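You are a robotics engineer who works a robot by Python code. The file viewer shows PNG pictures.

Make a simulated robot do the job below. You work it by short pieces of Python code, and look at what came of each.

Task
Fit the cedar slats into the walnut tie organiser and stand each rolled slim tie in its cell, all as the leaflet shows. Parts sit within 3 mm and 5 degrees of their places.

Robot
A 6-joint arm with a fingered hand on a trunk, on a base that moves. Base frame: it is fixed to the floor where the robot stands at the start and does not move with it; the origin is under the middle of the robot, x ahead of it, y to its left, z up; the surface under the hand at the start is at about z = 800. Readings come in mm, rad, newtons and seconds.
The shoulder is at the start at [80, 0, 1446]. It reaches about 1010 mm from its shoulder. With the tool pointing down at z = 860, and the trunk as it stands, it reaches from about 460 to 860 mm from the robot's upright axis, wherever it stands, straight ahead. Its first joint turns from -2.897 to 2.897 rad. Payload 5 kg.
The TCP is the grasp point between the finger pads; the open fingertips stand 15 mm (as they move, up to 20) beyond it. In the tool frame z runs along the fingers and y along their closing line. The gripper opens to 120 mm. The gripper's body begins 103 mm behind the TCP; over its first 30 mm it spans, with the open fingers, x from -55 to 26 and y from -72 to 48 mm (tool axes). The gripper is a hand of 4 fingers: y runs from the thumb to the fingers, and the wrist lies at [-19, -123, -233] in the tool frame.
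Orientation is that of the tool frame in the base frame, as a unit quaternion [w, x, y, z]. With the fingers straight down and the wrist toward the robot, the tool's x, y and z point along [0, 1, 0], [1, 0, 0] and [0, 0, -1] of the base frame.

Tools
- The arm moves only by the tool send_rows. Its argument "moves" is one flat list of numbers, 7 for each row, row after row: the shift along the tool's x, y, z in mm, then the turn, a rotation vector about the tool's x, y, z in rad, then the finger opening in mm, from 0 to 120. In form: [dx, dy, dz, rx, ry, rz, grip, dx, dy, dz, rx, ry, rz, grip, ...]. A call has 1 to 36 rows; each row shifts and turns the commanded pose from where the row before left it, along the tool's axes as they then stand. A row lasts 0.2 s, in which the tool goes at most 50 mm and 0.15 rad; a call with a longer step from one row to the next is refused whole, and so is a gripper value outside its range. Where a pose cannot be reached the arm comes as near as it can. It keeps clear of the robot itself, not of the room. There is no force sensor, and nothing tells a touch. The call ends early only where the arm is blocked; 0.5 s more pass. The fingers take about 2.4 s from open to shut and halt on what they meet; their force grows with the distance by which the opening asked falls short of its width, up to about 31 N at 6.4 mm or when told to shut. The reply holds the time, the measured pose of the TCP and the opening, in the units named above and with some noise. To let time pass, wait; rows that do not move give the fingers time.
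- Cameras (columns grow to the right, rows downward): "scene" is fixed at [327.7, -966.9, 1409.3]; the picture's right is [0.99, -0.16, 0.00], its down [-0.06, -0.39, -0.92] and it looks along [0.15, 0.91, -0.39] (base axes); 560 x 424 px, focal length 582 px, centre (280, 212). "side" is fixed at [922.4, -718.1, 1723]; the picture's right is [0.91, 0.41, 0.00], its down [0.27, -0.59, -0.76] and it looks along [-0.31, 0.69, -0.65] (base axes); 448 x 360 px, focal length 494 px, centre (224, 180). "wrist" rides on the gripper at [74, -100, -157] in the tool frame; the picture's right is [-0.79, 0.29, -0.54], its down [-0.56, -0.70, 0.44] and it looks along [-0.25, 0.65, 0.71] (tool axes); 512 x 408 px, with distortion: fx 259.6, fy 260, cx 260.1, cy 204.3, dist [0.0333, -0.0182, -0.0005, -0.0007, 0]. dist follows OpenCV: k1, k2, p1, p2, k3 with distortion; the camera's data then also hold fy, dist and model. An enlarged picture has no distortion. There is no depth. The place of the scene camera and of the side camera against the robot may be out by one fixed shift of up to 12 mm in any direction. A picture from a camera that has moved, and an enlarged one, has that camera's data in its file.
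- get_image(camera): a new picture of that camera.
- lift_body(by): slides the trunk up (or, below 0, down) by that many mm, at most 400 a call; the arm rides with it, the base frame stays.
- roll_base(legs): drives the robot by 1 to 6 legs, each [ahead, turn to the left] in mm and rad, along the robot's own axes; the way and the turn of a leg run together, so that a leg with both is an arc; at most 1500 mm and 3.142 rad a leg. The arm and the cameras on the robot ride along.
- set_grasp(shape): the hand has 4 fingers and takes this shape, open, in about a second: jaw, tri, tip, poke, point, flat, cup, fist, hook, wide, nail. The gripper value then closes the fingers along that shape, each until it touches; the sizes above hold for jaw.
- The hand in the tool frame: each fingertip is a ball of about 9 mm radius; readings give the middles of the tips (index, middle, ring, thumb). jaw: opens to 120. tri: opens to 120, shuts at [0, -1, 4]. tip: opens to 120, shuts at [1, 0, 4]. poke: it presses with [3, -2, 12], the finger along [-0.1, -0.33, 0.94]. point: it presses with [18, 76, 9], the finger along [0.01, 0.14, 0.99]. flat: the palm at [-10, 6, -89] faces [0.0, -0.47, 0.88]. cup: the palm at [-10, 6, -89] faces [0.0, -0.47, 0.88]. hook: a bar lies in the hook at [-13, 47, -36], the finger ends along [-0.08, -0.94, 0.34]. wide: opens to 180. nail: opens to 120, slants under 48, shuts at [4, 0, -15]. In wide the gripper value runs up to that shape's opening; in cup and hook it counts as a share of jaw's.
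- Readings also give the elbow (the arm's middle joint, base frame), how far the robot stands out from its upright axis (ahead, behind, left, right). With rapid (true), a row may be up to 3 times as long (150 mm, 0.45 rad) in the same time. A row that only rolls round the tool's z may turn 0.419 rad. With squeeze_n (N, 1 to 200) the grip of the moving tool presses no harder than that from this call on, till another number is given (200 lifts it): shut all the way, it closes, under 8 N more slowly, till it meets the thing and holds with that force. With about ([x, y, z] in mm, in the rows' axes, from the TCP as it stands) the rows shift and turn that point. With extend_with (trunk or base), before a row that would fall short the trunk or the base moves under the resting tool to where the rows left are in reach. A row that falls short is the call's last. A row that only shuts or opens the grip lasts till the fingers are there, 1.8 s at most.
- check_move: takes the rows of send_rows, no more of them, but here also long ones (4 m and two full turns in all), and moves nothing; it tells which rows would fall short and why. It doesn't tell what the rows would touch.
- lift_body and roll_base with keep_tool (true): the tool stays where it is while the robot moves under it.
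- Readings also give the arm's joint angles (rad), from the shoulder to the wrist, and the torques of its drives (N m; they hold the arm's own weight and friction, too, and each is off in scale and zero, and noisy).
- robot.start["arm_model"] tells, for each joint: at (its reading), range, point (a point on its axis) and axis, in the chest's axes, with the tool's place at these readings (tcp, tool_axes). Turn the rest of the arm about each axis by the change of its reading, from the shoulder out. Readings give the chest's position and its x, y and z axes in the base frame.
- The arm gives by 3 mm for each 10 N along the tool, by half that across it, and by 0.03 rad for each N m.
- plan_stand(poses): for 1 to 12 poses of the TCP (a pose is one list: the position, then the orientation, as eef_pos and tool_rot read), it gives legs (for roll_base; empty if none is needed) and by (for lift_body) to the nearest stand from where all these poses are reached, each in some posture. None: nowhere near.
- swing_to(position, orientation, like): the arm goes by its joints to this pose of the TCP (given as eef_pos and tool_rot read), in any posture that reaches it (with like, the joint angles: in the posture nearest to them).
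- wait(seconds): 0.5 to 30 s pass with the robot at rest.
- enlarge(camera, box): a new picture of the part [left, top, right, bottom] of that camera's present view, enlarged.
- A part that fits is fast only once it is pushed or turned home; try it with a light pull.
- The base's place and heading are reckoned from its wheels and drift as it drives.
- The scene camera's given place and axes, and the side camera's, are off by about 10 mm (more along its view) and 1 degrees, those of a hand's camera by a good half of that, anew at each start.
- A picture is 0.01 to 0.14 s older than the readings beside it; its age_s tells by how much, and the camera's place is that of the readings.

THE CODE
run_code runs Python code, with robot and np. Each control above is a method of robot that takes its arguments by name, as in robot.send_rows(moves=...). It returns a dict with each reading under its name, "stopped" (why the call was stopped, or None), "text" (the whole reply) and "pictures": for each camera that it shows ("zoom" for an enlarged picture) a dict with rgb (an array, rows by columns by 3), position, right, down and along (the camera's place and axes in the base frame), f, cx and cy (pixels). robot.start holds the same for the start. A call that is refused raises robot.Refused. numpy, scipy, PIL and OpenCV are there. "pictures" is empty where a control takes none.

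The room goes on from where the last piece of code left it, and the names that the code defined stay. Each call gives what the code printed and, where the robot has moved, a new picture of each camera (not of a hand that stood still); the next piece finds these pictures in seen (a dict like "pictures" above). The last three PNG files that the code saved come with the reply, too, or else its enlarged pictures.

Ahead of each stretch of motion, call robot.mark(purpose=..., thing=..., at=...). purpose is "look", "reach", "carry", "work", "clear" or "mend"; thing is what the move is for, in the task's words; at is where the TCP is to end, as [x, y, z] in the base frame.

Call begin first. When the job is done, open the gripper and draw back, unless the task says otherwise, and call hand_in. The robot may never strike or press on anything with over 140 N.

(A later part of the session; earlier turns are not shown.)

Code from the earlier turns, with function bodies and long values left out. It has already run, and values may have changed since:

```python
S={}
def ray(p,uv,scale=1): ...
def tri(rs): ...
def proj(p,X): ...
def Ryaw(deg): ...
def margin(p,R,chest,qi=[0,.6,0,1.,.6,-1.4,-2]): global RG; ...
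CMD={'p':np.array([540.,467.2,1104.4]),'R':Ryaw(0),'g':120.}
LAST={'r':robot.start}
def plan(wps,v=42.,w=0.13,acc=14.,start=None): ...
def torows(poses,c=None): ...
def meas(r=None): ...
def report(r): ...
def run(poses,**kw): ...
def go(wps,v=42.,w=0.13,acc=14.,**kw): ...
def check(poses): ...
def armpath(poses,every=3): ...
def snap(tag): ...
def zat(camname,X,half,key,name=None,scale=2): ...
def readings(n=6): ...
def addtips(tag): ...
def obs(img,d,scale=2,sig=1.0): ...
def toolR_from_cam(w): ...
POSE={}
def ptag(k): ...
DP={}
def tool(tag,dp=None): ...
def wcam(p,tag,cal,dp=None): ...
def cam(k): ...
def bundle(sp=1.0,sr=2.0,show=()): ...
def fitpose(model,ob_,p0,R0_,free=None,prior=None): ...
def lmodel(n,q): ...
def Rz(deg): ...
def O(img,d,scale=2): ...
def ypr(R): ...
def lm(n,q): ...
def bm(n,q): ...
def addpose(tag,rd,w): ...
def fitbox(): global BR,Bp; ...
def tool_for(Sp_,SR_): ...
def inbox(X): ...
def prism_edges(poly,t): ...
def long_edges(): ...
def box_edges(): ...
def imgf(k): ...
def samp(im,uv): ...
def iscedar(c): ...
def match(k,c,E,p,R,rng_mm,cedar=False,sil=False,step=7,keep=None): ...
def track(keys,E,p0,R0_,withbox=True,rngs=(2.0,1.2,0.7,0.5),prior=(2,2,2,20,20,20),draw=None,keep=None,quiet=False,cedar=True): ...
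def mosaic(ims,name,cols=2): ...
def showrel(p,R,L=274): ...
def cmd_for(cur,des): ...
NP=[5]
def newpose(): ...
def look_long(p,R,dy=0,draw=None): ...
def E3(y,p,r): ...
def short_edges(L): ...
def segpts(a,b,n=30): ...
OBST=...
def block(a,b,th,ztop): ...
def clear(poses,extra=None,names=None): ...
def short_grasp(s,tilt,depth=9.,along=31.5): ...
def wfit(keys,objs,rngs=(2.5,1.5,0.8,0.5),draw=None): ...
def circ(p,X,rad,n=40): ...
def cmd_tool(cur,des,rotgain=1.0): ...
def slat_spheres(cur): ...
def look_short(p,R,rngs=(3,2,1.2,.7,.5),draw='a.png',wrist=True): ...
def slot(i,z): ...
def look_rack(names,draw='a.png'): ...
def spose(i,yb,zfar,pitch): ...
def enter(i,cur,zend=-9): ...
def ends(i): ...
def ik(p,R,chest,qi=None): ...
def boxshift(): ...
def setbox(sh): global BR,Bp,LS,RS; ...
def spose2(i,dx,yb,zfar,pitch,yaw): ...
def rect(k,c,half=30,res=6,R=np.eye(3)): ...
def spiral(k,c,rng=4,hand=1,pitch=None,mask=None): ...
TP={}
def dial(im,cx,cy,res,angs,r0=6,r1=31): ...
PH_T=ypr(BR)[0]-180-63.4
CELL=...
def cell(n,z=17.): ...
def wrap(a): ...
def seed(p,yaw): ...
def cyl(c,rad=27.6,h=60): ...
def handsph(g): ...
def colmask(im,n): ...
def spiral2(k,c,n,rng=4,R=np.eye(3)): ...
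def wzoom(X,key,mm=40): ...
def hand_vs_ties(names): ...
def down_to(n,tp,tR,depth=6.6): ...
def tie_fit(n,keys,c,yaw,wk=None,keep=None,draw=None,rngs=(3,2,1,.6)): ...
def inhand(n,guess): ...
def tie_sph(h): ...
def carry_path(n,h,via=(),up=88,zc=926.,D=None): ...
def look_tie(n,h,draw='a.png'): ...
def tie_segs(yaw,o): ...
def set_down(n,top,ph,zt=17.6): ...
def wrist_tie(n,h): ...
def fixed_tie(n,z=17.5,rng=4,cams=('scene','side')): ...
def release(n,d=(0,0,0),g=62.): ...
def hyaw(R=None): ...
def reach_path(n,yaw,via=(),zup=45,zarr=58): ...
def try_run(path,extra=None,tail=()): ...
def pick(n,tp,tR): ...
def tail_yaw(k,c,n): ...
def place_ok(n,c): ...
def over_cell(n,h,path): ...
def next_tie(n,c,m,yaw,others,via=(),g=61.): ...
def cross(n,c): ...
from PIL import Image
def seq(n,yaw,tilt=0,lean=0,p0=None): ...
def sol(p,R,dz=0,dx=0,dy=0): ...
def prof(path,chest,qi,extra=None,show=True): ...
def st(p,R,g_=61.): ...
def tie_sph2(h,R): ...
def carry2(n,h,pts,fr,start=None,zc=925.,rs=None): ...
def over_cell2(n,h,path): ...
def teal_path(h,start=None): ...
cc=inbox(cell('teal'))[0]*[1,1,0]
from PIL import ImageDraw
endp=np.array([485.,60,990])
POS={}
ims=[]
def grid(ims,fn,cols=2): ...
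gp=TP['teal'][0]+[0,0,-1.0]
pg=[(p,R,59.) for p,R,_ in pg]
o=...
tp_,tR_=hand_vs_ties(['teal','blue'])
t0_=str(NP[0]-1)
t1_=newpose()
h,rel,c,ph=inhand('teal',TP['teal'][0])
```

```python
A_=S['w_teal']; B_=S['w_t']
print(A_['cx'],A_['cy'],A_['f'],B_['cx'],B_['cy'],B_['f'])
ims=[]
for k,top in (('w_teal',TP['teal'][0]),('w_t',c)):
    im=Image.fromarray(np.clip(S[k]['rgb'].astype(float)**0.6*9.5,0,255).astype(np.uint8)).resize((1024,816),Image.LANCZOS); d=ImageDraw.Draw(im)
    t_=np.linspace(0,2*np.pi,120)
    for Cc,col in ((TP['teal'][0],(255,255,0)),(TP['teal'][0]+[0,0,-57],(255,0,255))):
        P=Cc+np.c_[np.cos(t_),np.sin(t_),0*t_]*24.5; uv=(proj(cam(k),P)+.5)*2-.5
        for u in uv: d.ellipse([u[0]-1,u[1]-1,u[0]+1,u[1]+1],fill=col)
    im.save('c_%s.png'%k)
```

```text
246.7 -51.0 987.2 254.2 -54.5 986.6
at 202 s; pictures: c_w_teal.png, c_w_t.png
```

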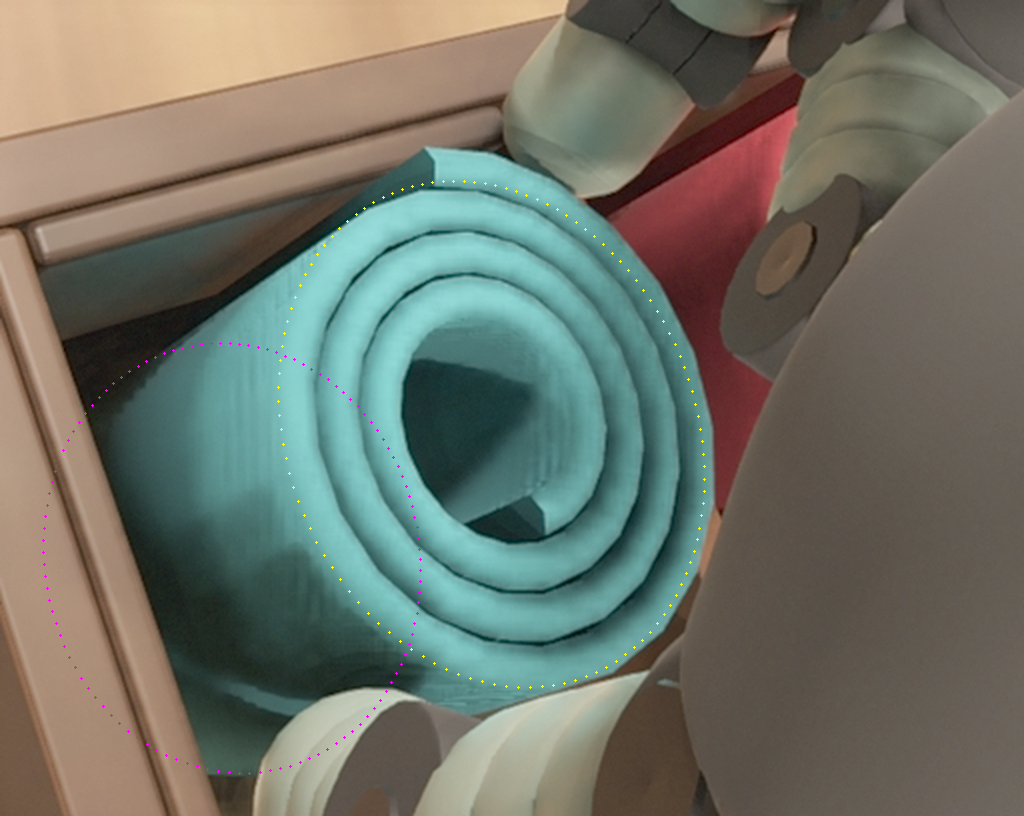

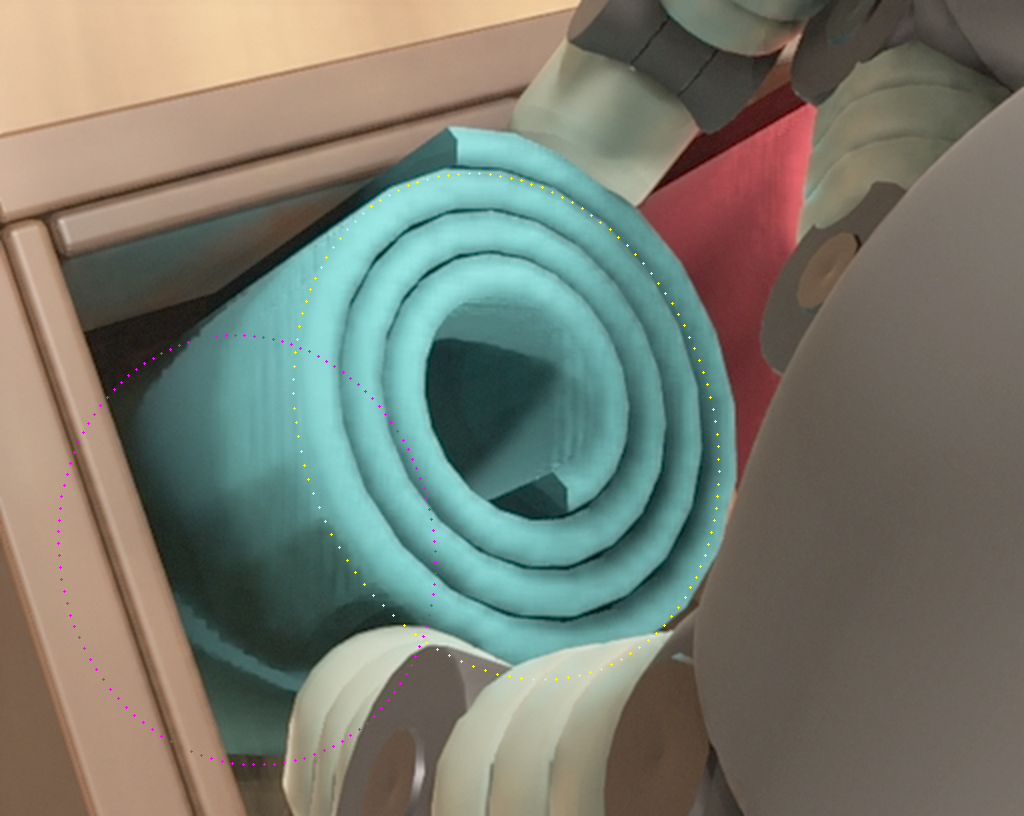

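```python
dB=np.array([-0.3,0.3,0])-np.array([3.1,-3.7,0]); dW=BR@dB; p_=CMD['p'].copy(); print(dW)
robot.mark(purpose='mend',thing='teal tie',at=list(map(float,p_+dW)))
pm0=np.array(LAST['r']['eef_pos'])
r=run([(p_+[0,0,2.2]+0.1*dW,CMD['R'],0.),(p_+[0,0,2.6]+0.6*dW,CMD['R'],0.),(p_+[0,0,2.0]+dW,CMD['R'],0.),(p_+[0,0,-0.4]+dW,CMD['R'],0.)])
print('hand moved',np.array(LAST['r']['eef_pos'])-pm0)
tp_,tR_=hand_vs_ties(['blue'])
h2,rel,c,ph=inhand('teal',tp_+tR_@h); print('wrist',(inbox(c)[0]-cc).round(1)); f1=fixed_tie('teal',15.3)
mosaic([tail_yaw('w_t',c,'teal'),'f_tealscene','f_tealside'],'a.png')
```

```text
[-0.28 -5.24 -0.  ]
t 203.6 stopped None pos [518.4   9.8 871.1] err [0.2  0.79 1.21] rot err mrad [2.  4.  5.3] grip 48.6 chest z 1555.5
   tips [[0.2, 32.1, 5.1], [-10.8, -3.4, -68.3], [-33.0, -5.9, -75.9], [0.0, -34.8, 2.7]] q [0.243, 0.248, 0.0, 1.237, 0.623, -1.658, -1.824]
hand moved [ 1.3 -5.7  0.2]
  blue [ 0.4 -0.8  0. ] 7.6 0.133 0.57
dp [-0.35  0.74 -0.04  0.04  0.05  0.32] true-cmd [-1.    1.72  1.16] [-0.9  3.4  4.3]
index, thumb vs tie (hand axes) [[49.5, 79.6, 5.8], [49.2, 12.7, 3.3]]
  in hand [ 0.7 -0.6 -0.3] phase -120.4 q 0.116 0.99
wrist [-1.2  0.5 15.1]
teal scene [-0.5  1. ] yaw 41.5 q 0.10 cov 0.45 | lside [-1.6  0.8] yaw -0.1 q 0.11 cov 0.69
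at 204 s; pictures: scene, wrist, side, a.png
```

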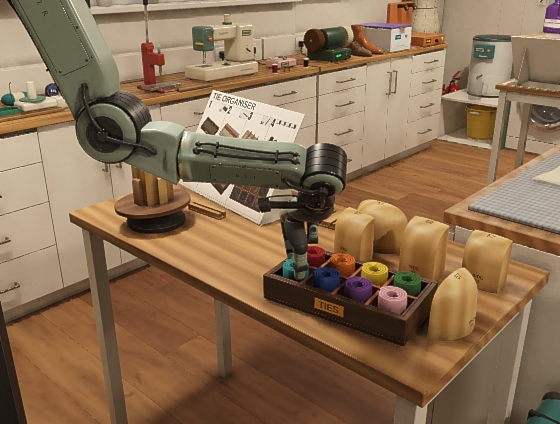

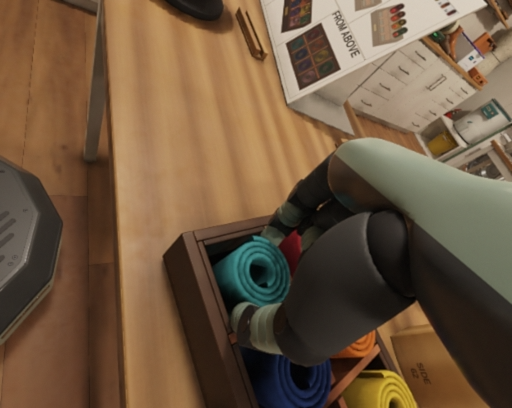

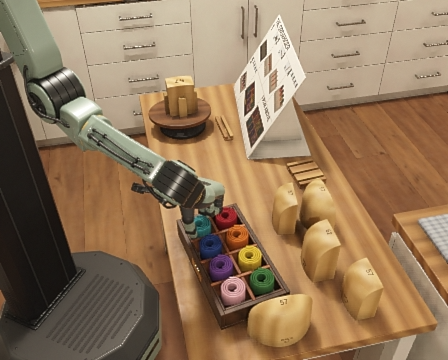

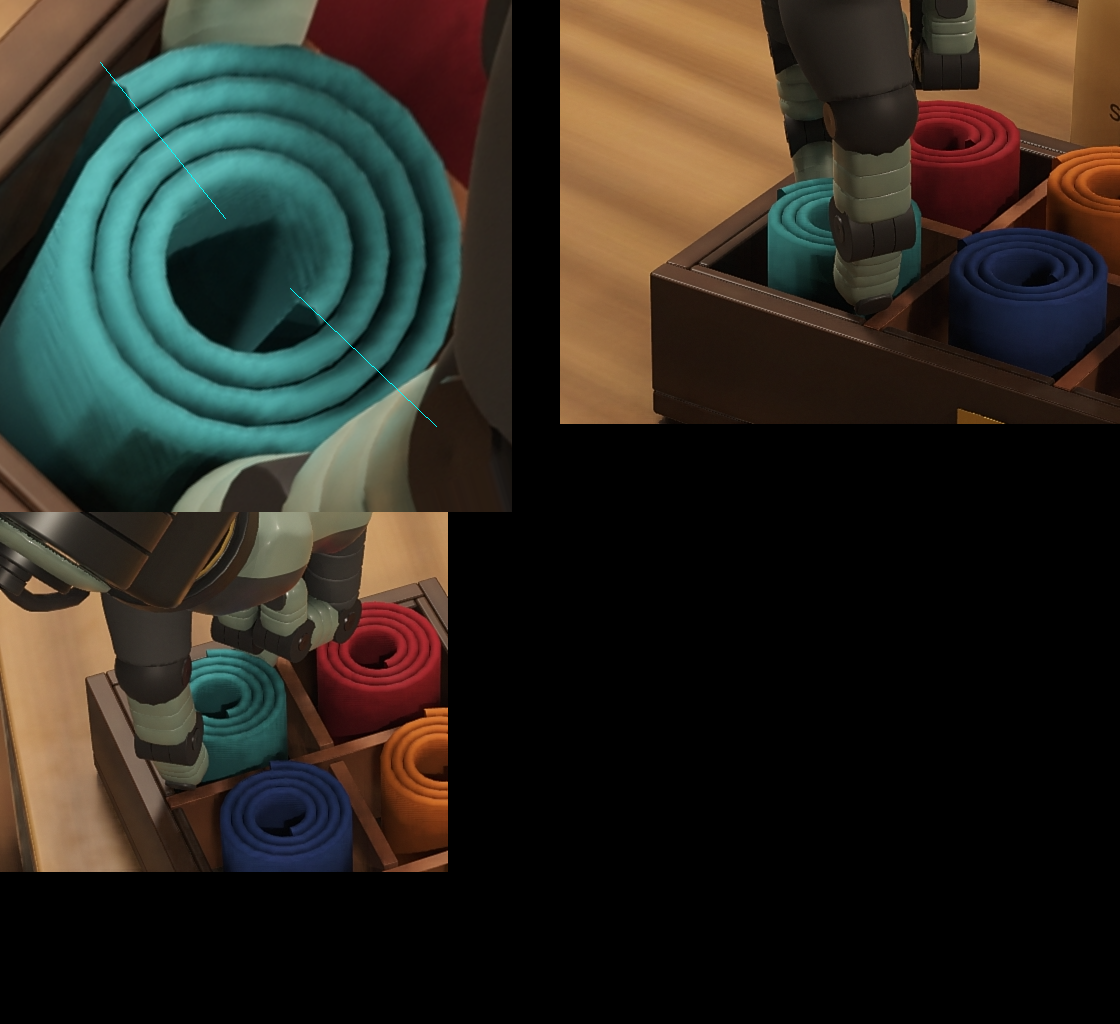

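```python
release('teal',g=57.)
tp_,tR_=hand_vs_ties(['blue'])
h2,rel,c,ph=inhand('teal',cell('teal',15.3)); print('wrist',(inbox(c)[0]-cc).round(1)); f1=fixed_tie('teal',15.3)
mosaic(['w_t','f_tealside'],'a.png')
```

```text
t 205.1 stopped None pos [518.2  10.5 870.2] err [-0.    1.49  0.31] rot err mrad [-2.   4.   7.3] grip 54.8 chest z 1554.8
   tips [[0.1, 36.1, 5.2], [-10.8, -3.4, -68.3], [-33.0, -5.9, -75.9], [-0.7, -37.4, 3.1]] q [0.241, 0.248, 0.0, 1.239, 0.623, -1.658, -1.824]
  blue [-0.7 -0.7  0. ] 13.0 0.128 0.55
dp [ 0.34  0.5   0.27 -0.33 -0.33  0.66] true-cmd [-1.    2.51  0.69] [-1.2  3.   8.7]
index, thumb vs tie (hand axes) [[49.1, 84.6, 6.4], [48.3, 11.1, 4.2]]
  in hand [ 0.7 -0.6 -0.9] phase -118.1 q 0.118 0.99
wrist [-0.7 -0.  15.3]
teal scene [-0.3  0.1] yaw 22.8 q 0.10 cov 0.46 | lside [-1.1 -0. ] yaw -2.2 q 0.10 cov 0.72
at 205 s; pictures: scene, wrist, side, a.png
```

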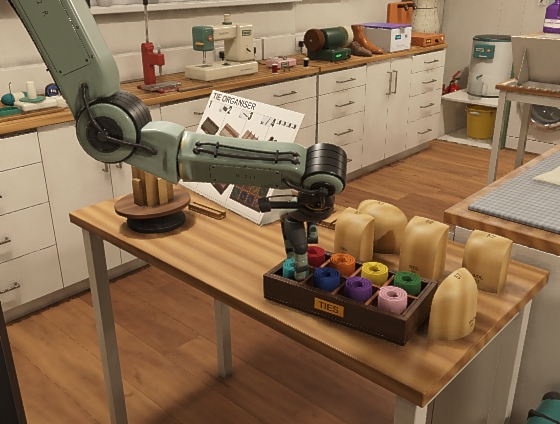

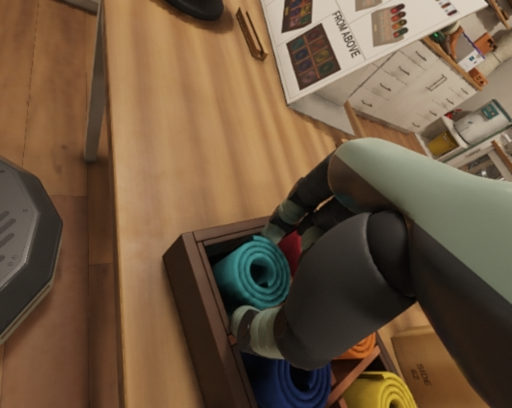

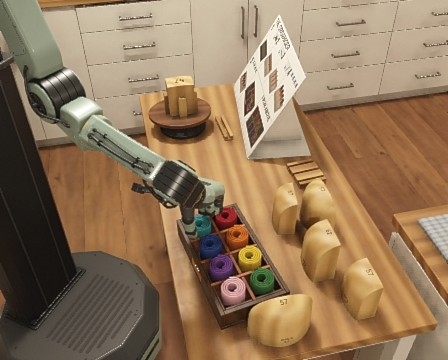

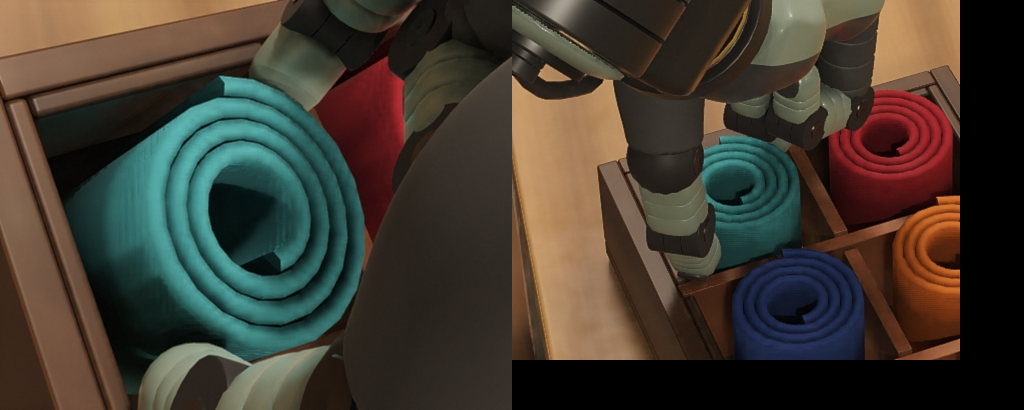

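```python
OBST['teal']=cyl(cell('teal',16.2))
p_=CMD['p']+[0,0.6,0]
pf=plan([dict(p=p_+[0,0,16],v=12,r=5),dict(p=p_+[0,0,60],r=35),dict(p=endp,R=Ryaw(80))],v=45,w=0.14)
pf=[(p,R,62. if i<3 else 80.) for i,(p,R,_) in enumerate(pf)]
if try_run(pf):
    robot.mark(purpose='clear',thing='teal tie',at=list(map(float,endp)))
    run(pf)
    for nm in CELL: 
        out=fixed_tie(nm,15.3); POS[nm],_=tri([ray(cam(k),proj(cam(k),c_)[0]) for k,c_,*_ in out])
    print(boxshift())
    zat('side',POS['teal'],36,'d_teal'); y_=PH_T+63.4; dial(Image.fromarray(rect('d_teal',POS['teal'],32,8)),256,256,8,[y_,y_+172.3]).save('g1.png')
    zat('scene',Bp,165,'z1'); zat('side',Bp,140,'z2')
    Image.fromarray(S['z1']['rgb']).resize((1120,848),Image.LANCZOS).save('s1.png'); Image.fromarray(S['z2']['rgb']).resize((1120,900),Image.LANCZOS).save('s2.png')
```

```text
clearance {'orange': (43, 0), 'red': (10, 0), 'blue': (9, 0), 'teal': (1, 0)}
7 every row is in reach
t 206.9 stopped None pos [482.9  61.9 990. ] err [-2.1  1.9  0. ] rot err mrad [-6.   0.5  0.3] grip 81.7 chest z 1554.8
   tips [[-0.6, 49.0, 5.0], [-11.7, -3.9, -56.2], [-32.3, -8.3, -65.3], [-0.7, -49.4, 4.2]] q [0.154, 0.082, 0.0, 1.813, 0.663, -1.815, -1.358]
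green scene [0.3 1.1] yaw -3.0 q 0.11 cov 0.99 | nside [0.3 1.2] yaw 0.0 q 0.11 cov 0.98 | tri [ 0.3  1.2 15.3] 0.01
yellow scene [-0.3 -0.8] yaw -4.0 q 0.08 cov 0.97 | wside [-0.5 -0.7] yaw -0.9 q 0.09 cov 0.98 | tri [-0.4 -0.7 15.3] 0.06
orange scene [ 1.2 -0.4] yaw 2.0 q 0.09 cov 1.00 | eside [ 1.1 -0.2] yaw 3.0 q 0.10 cov 0.99 | tri [ 1.  -0.1 15.4] 0.03
red scene [0.3 0.4] yaw 4.1 q 0.09 cov 1.00 | dside [0.1 0.8] yaw 5.5 q 0.10 cov 1.00 | tri [-0.   0.8 15.5] 0.06
pink scene [ 0.7 -0.6] yaw -2.6 q 0.09 cov 1.00 | kside [ 0.5 -0.5] yaw 1.6 q 0.10 cov 1.00 | tri [ 0.6 -0.5 15.3] 0.06
purple scene [-0.3 -0.1] yaw 3.6 q 0.10 cov 0.99 | eside [-0.5  0.1] yaw 7.0 q 0.11 cov 0.99 | tri [-0.5  0.1 15.4] 0.07
blue scene [-1.5 -1. ] yaw -7.1 q 0.10 cov 0.99 | eside [-1.7 -0.7] yaw -3.3 q 0.10 cov 0.99 | tri [-1.7 -0.6 15.5] 0.07
teal scene [-0.8 -0.3] yaw -5.9 q 0.11 cov 0.99 | lside [-1.   0.1] yaw -2.9 q 0.11 cov 1.00 | tri [-1.1  0.2 15.5] 0.05
box shift (x,y mm, mrad) [-0.06  0.03  0.15] 205 240
[-0.06  0.03  0.15]
at 207 s; pictures: scene, wrist, side, g1.png, s1.png, s2.png
```

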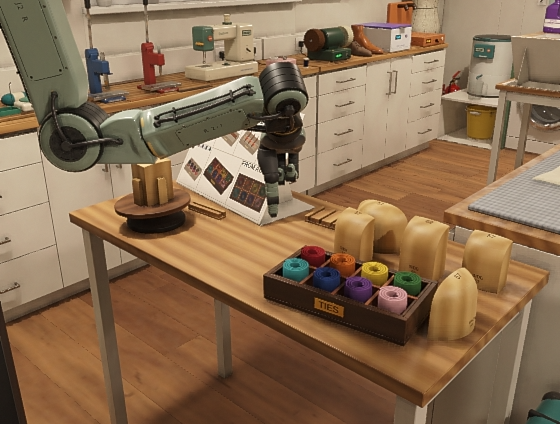

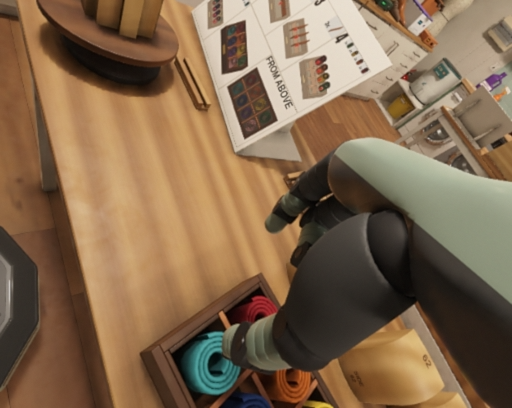

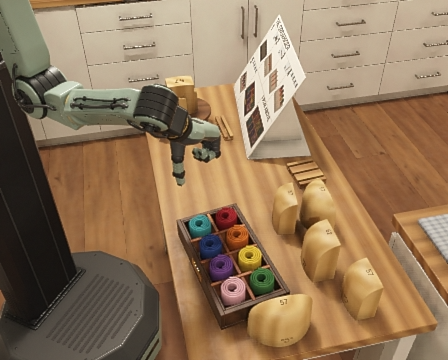

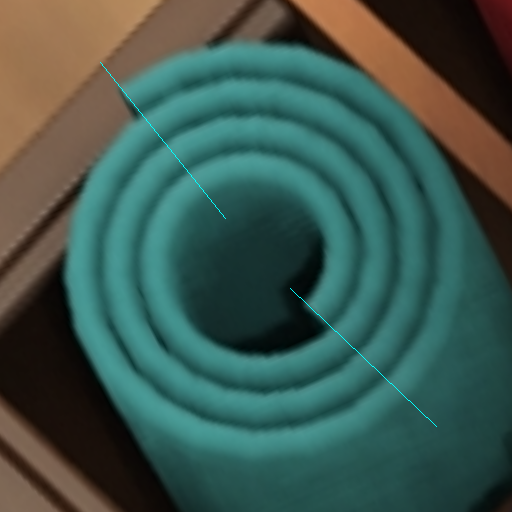

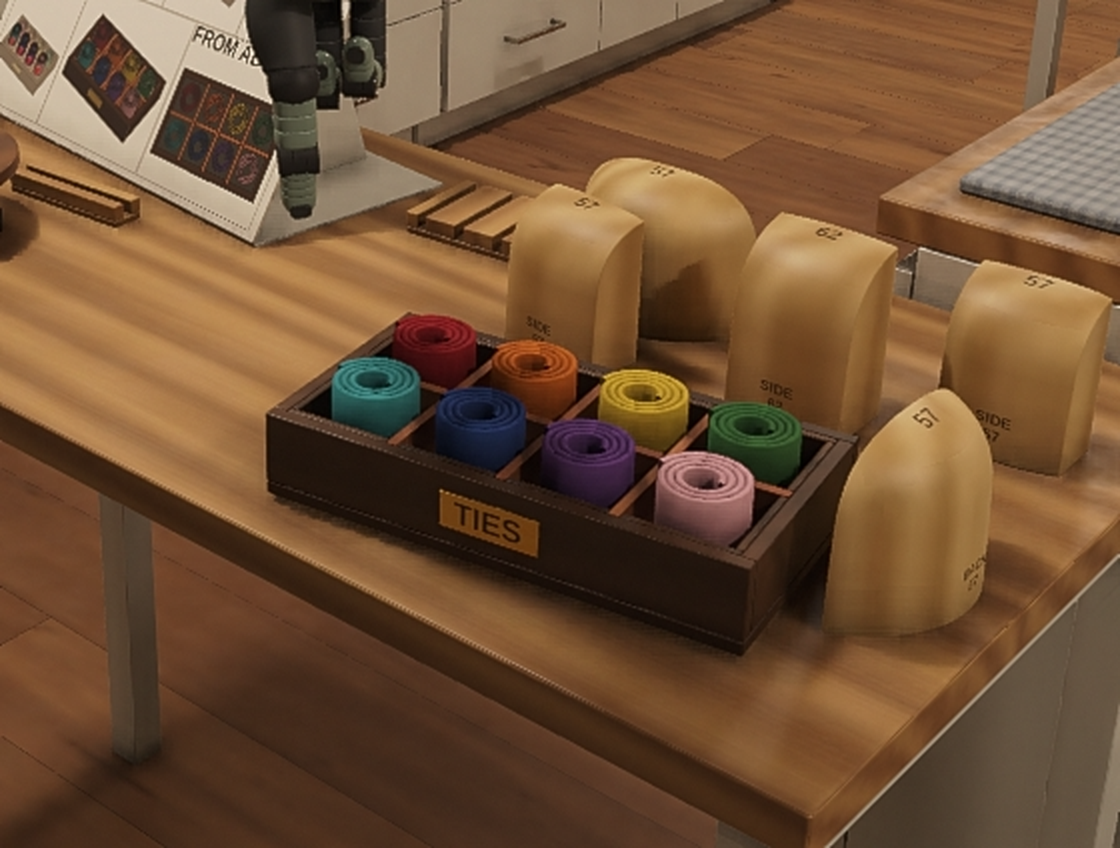

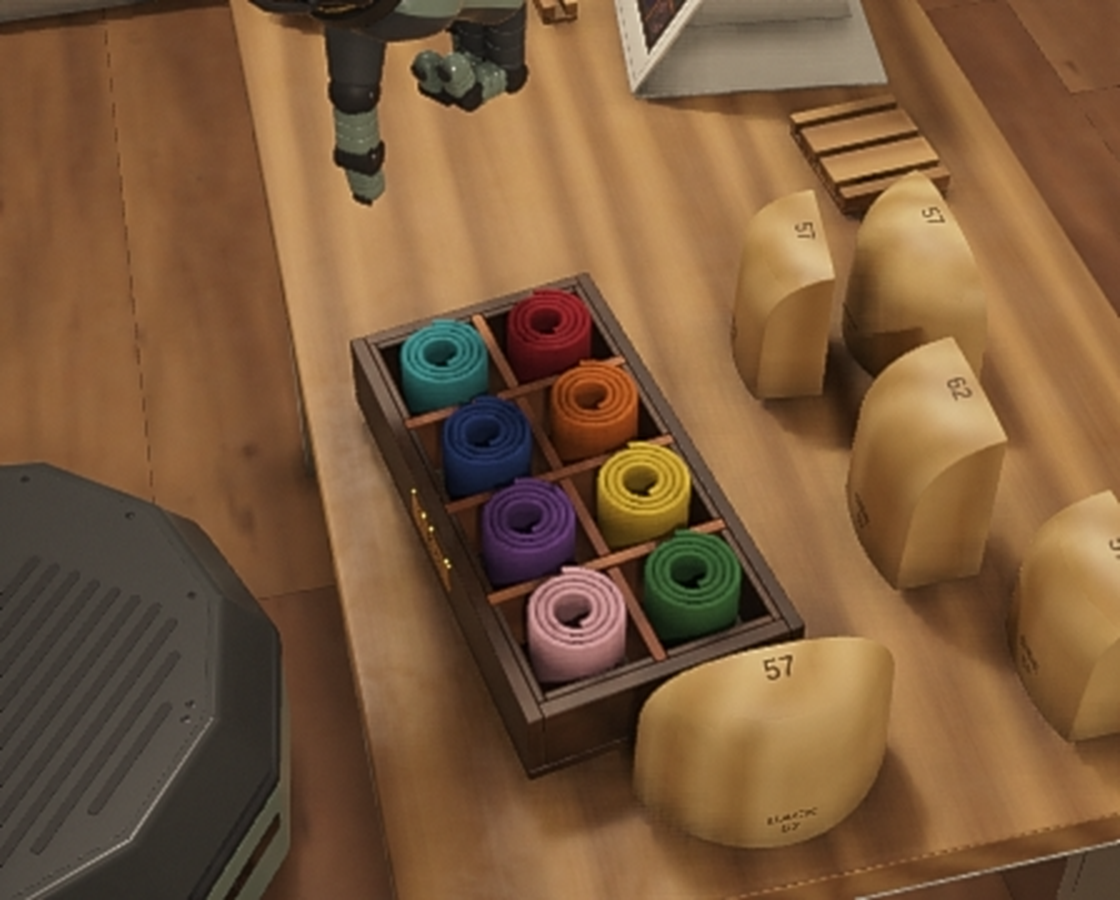

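```python
z=robot.enlarge(camera='wrist',box=[185,10,335,150])['pictures']['zoom']['rgb']
Image.fromarray(z).resize((z.shape[1]*2,z.shape[0]*2),Image.LANCZOS).rotate(68,expand=True,resample=Image.BICUBIC).save('g1.png')
ks=[]
for i,(cn,Xb,hf) in enumerate([('scene',[68,40,0],60),('scene',[-68,40,0],60),('side',[68,0,0],62),('side',[-68,0,0],62)]):
    zat(cn,Bp+BR@np.array(Xb,float),hf,'q%d'%i); im=Image.fromarray(S['q%d'%i]['rgb']); d=ImageDraw.Draw(im)
    pts=[[x,y,0] for x in(-68,0,68) for y in(-66,66)]+[[-134,0,0],[134,0,0]]
    for u in proj(cam('q%d'%i),Bp+np.array(pts,float)@BR.T): d.ellipse([u[0]-1.5,u[1]-1.5,u[0]+1.5,u[1]+1.5],fill=(0,255,255))
    ks.append(im.resize((560,440),Image.LANCZOS))
grid(ks,'g2.png')
a0=robot.start['pictures']['side']['rgb']; a1=robot.get_image(camera='side')['pictures']['side']['rgb']
b0=robot.start['pictures']['scene']['rgb']; b1=robot.get_image(camera='scene')['pictures']['scene']['rgb']
grid([Image.fromarray(x).resize((560,440),Image.LANCZOS) for x in (a0,a1,b0,b1)],'g3.png')
```

```text
at 207 s; pictures: g1.png, g2.png, g3.png
```

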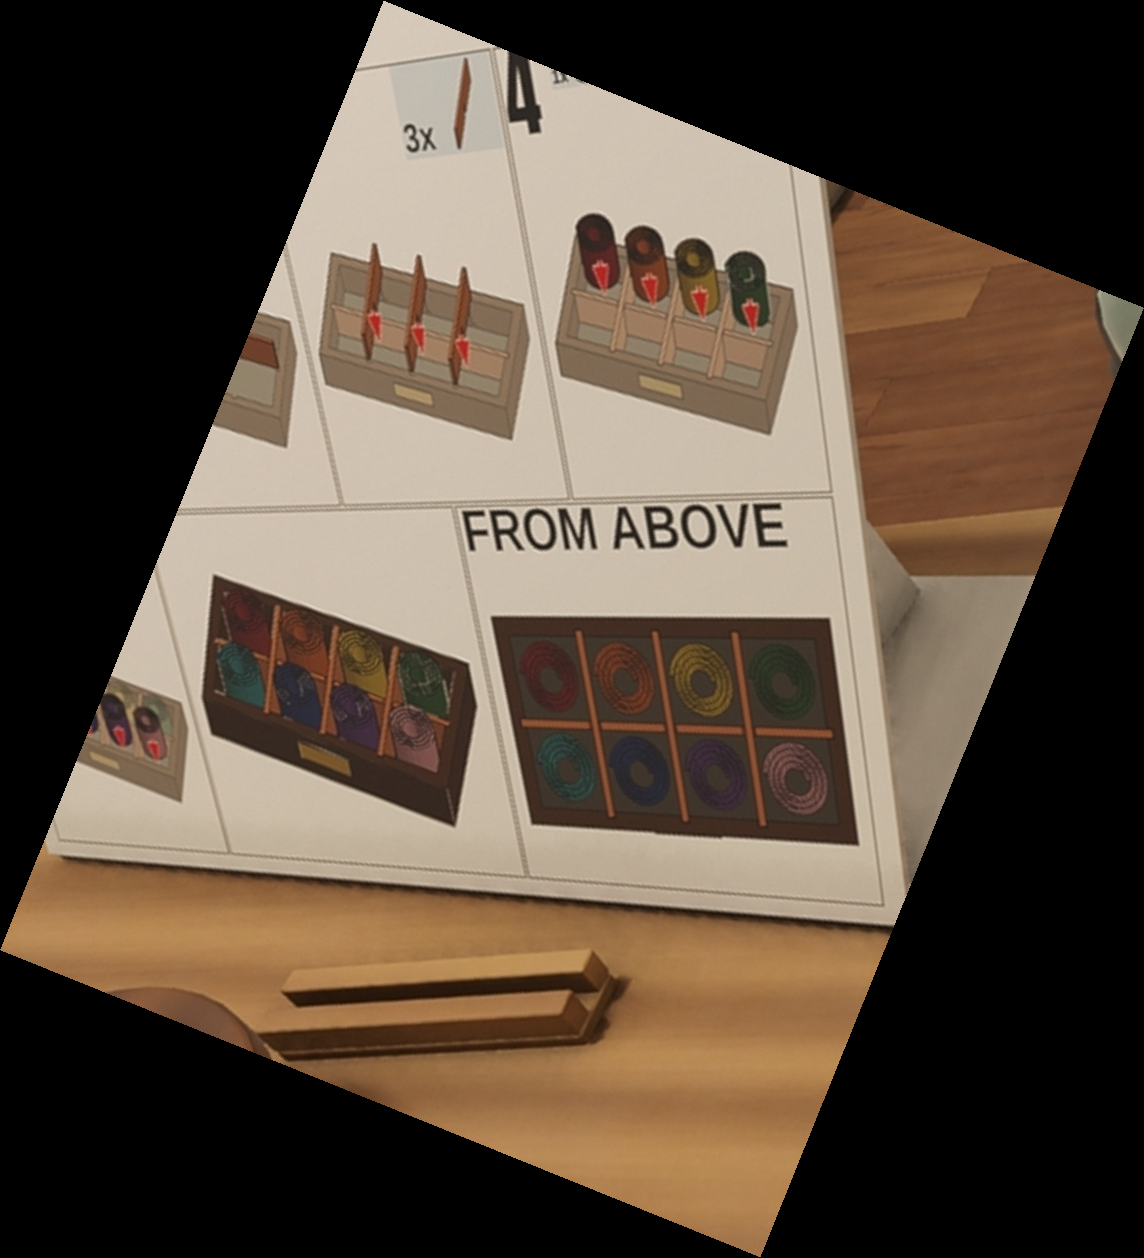

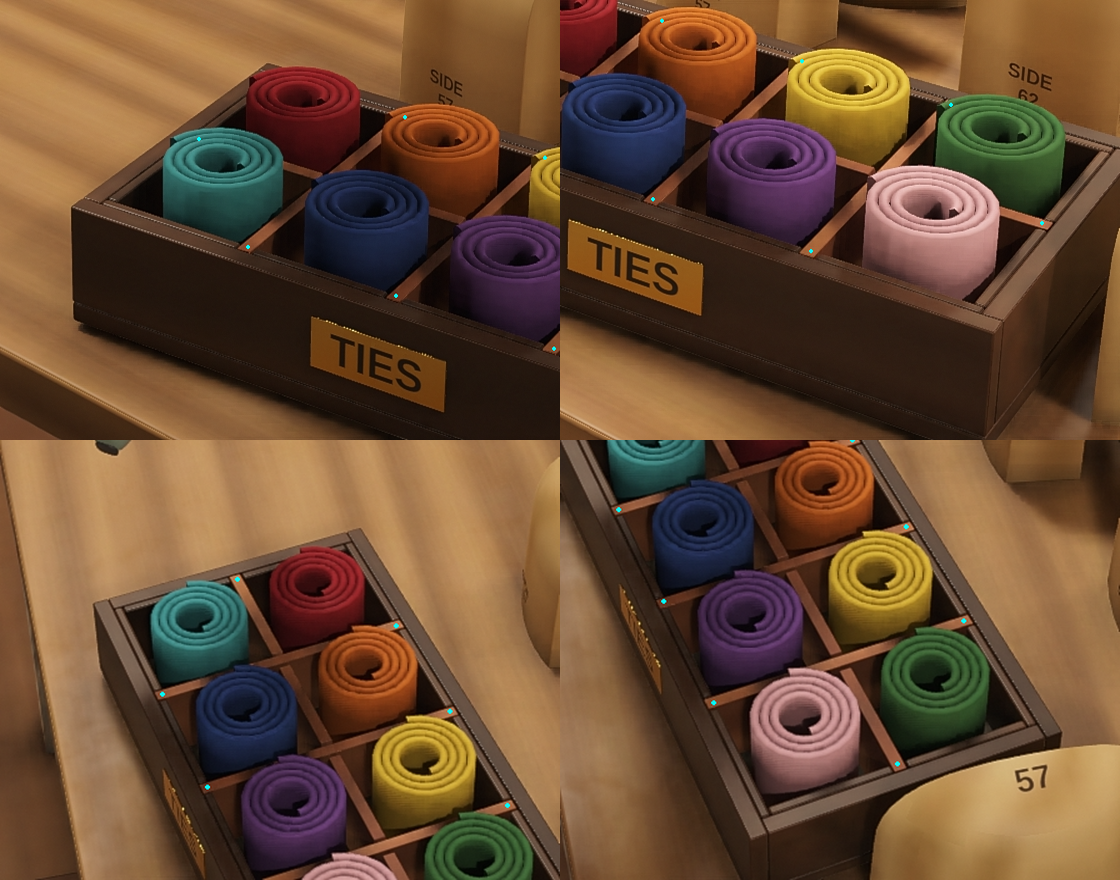

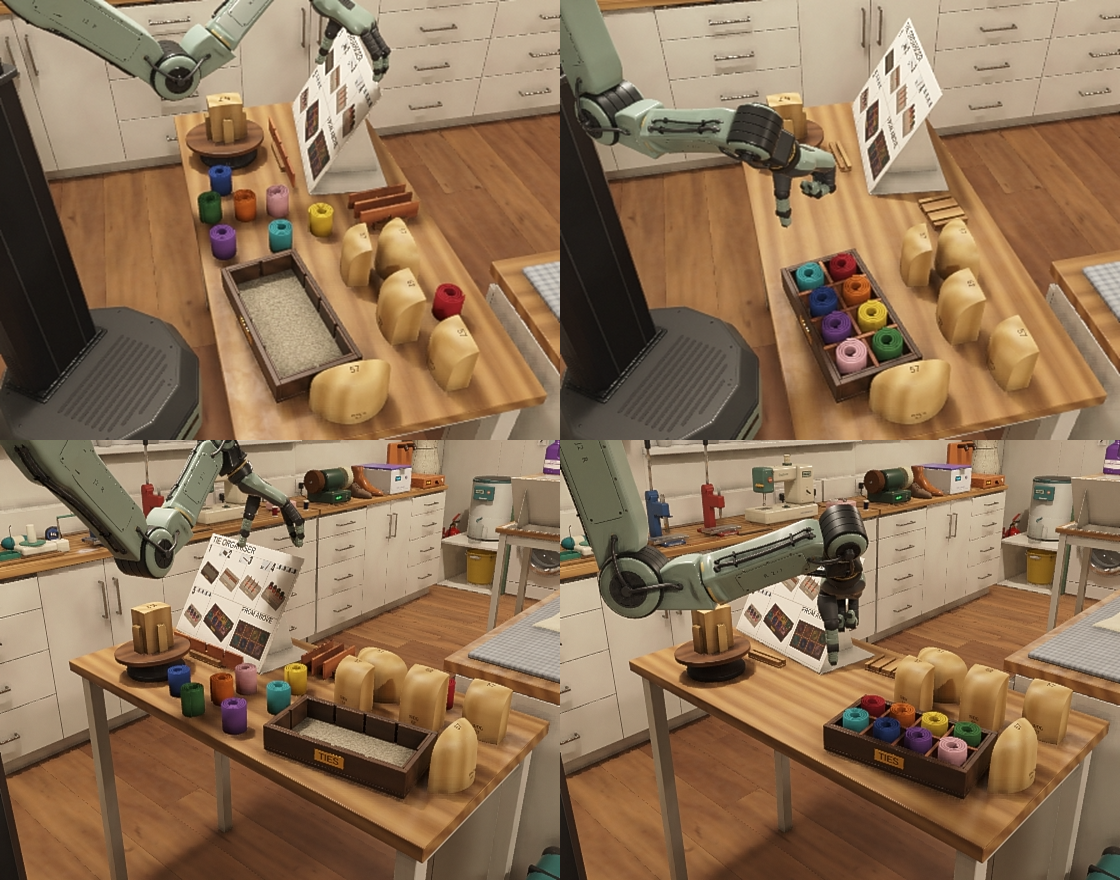

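Request:
hand_in()

```text
Handed in.
```

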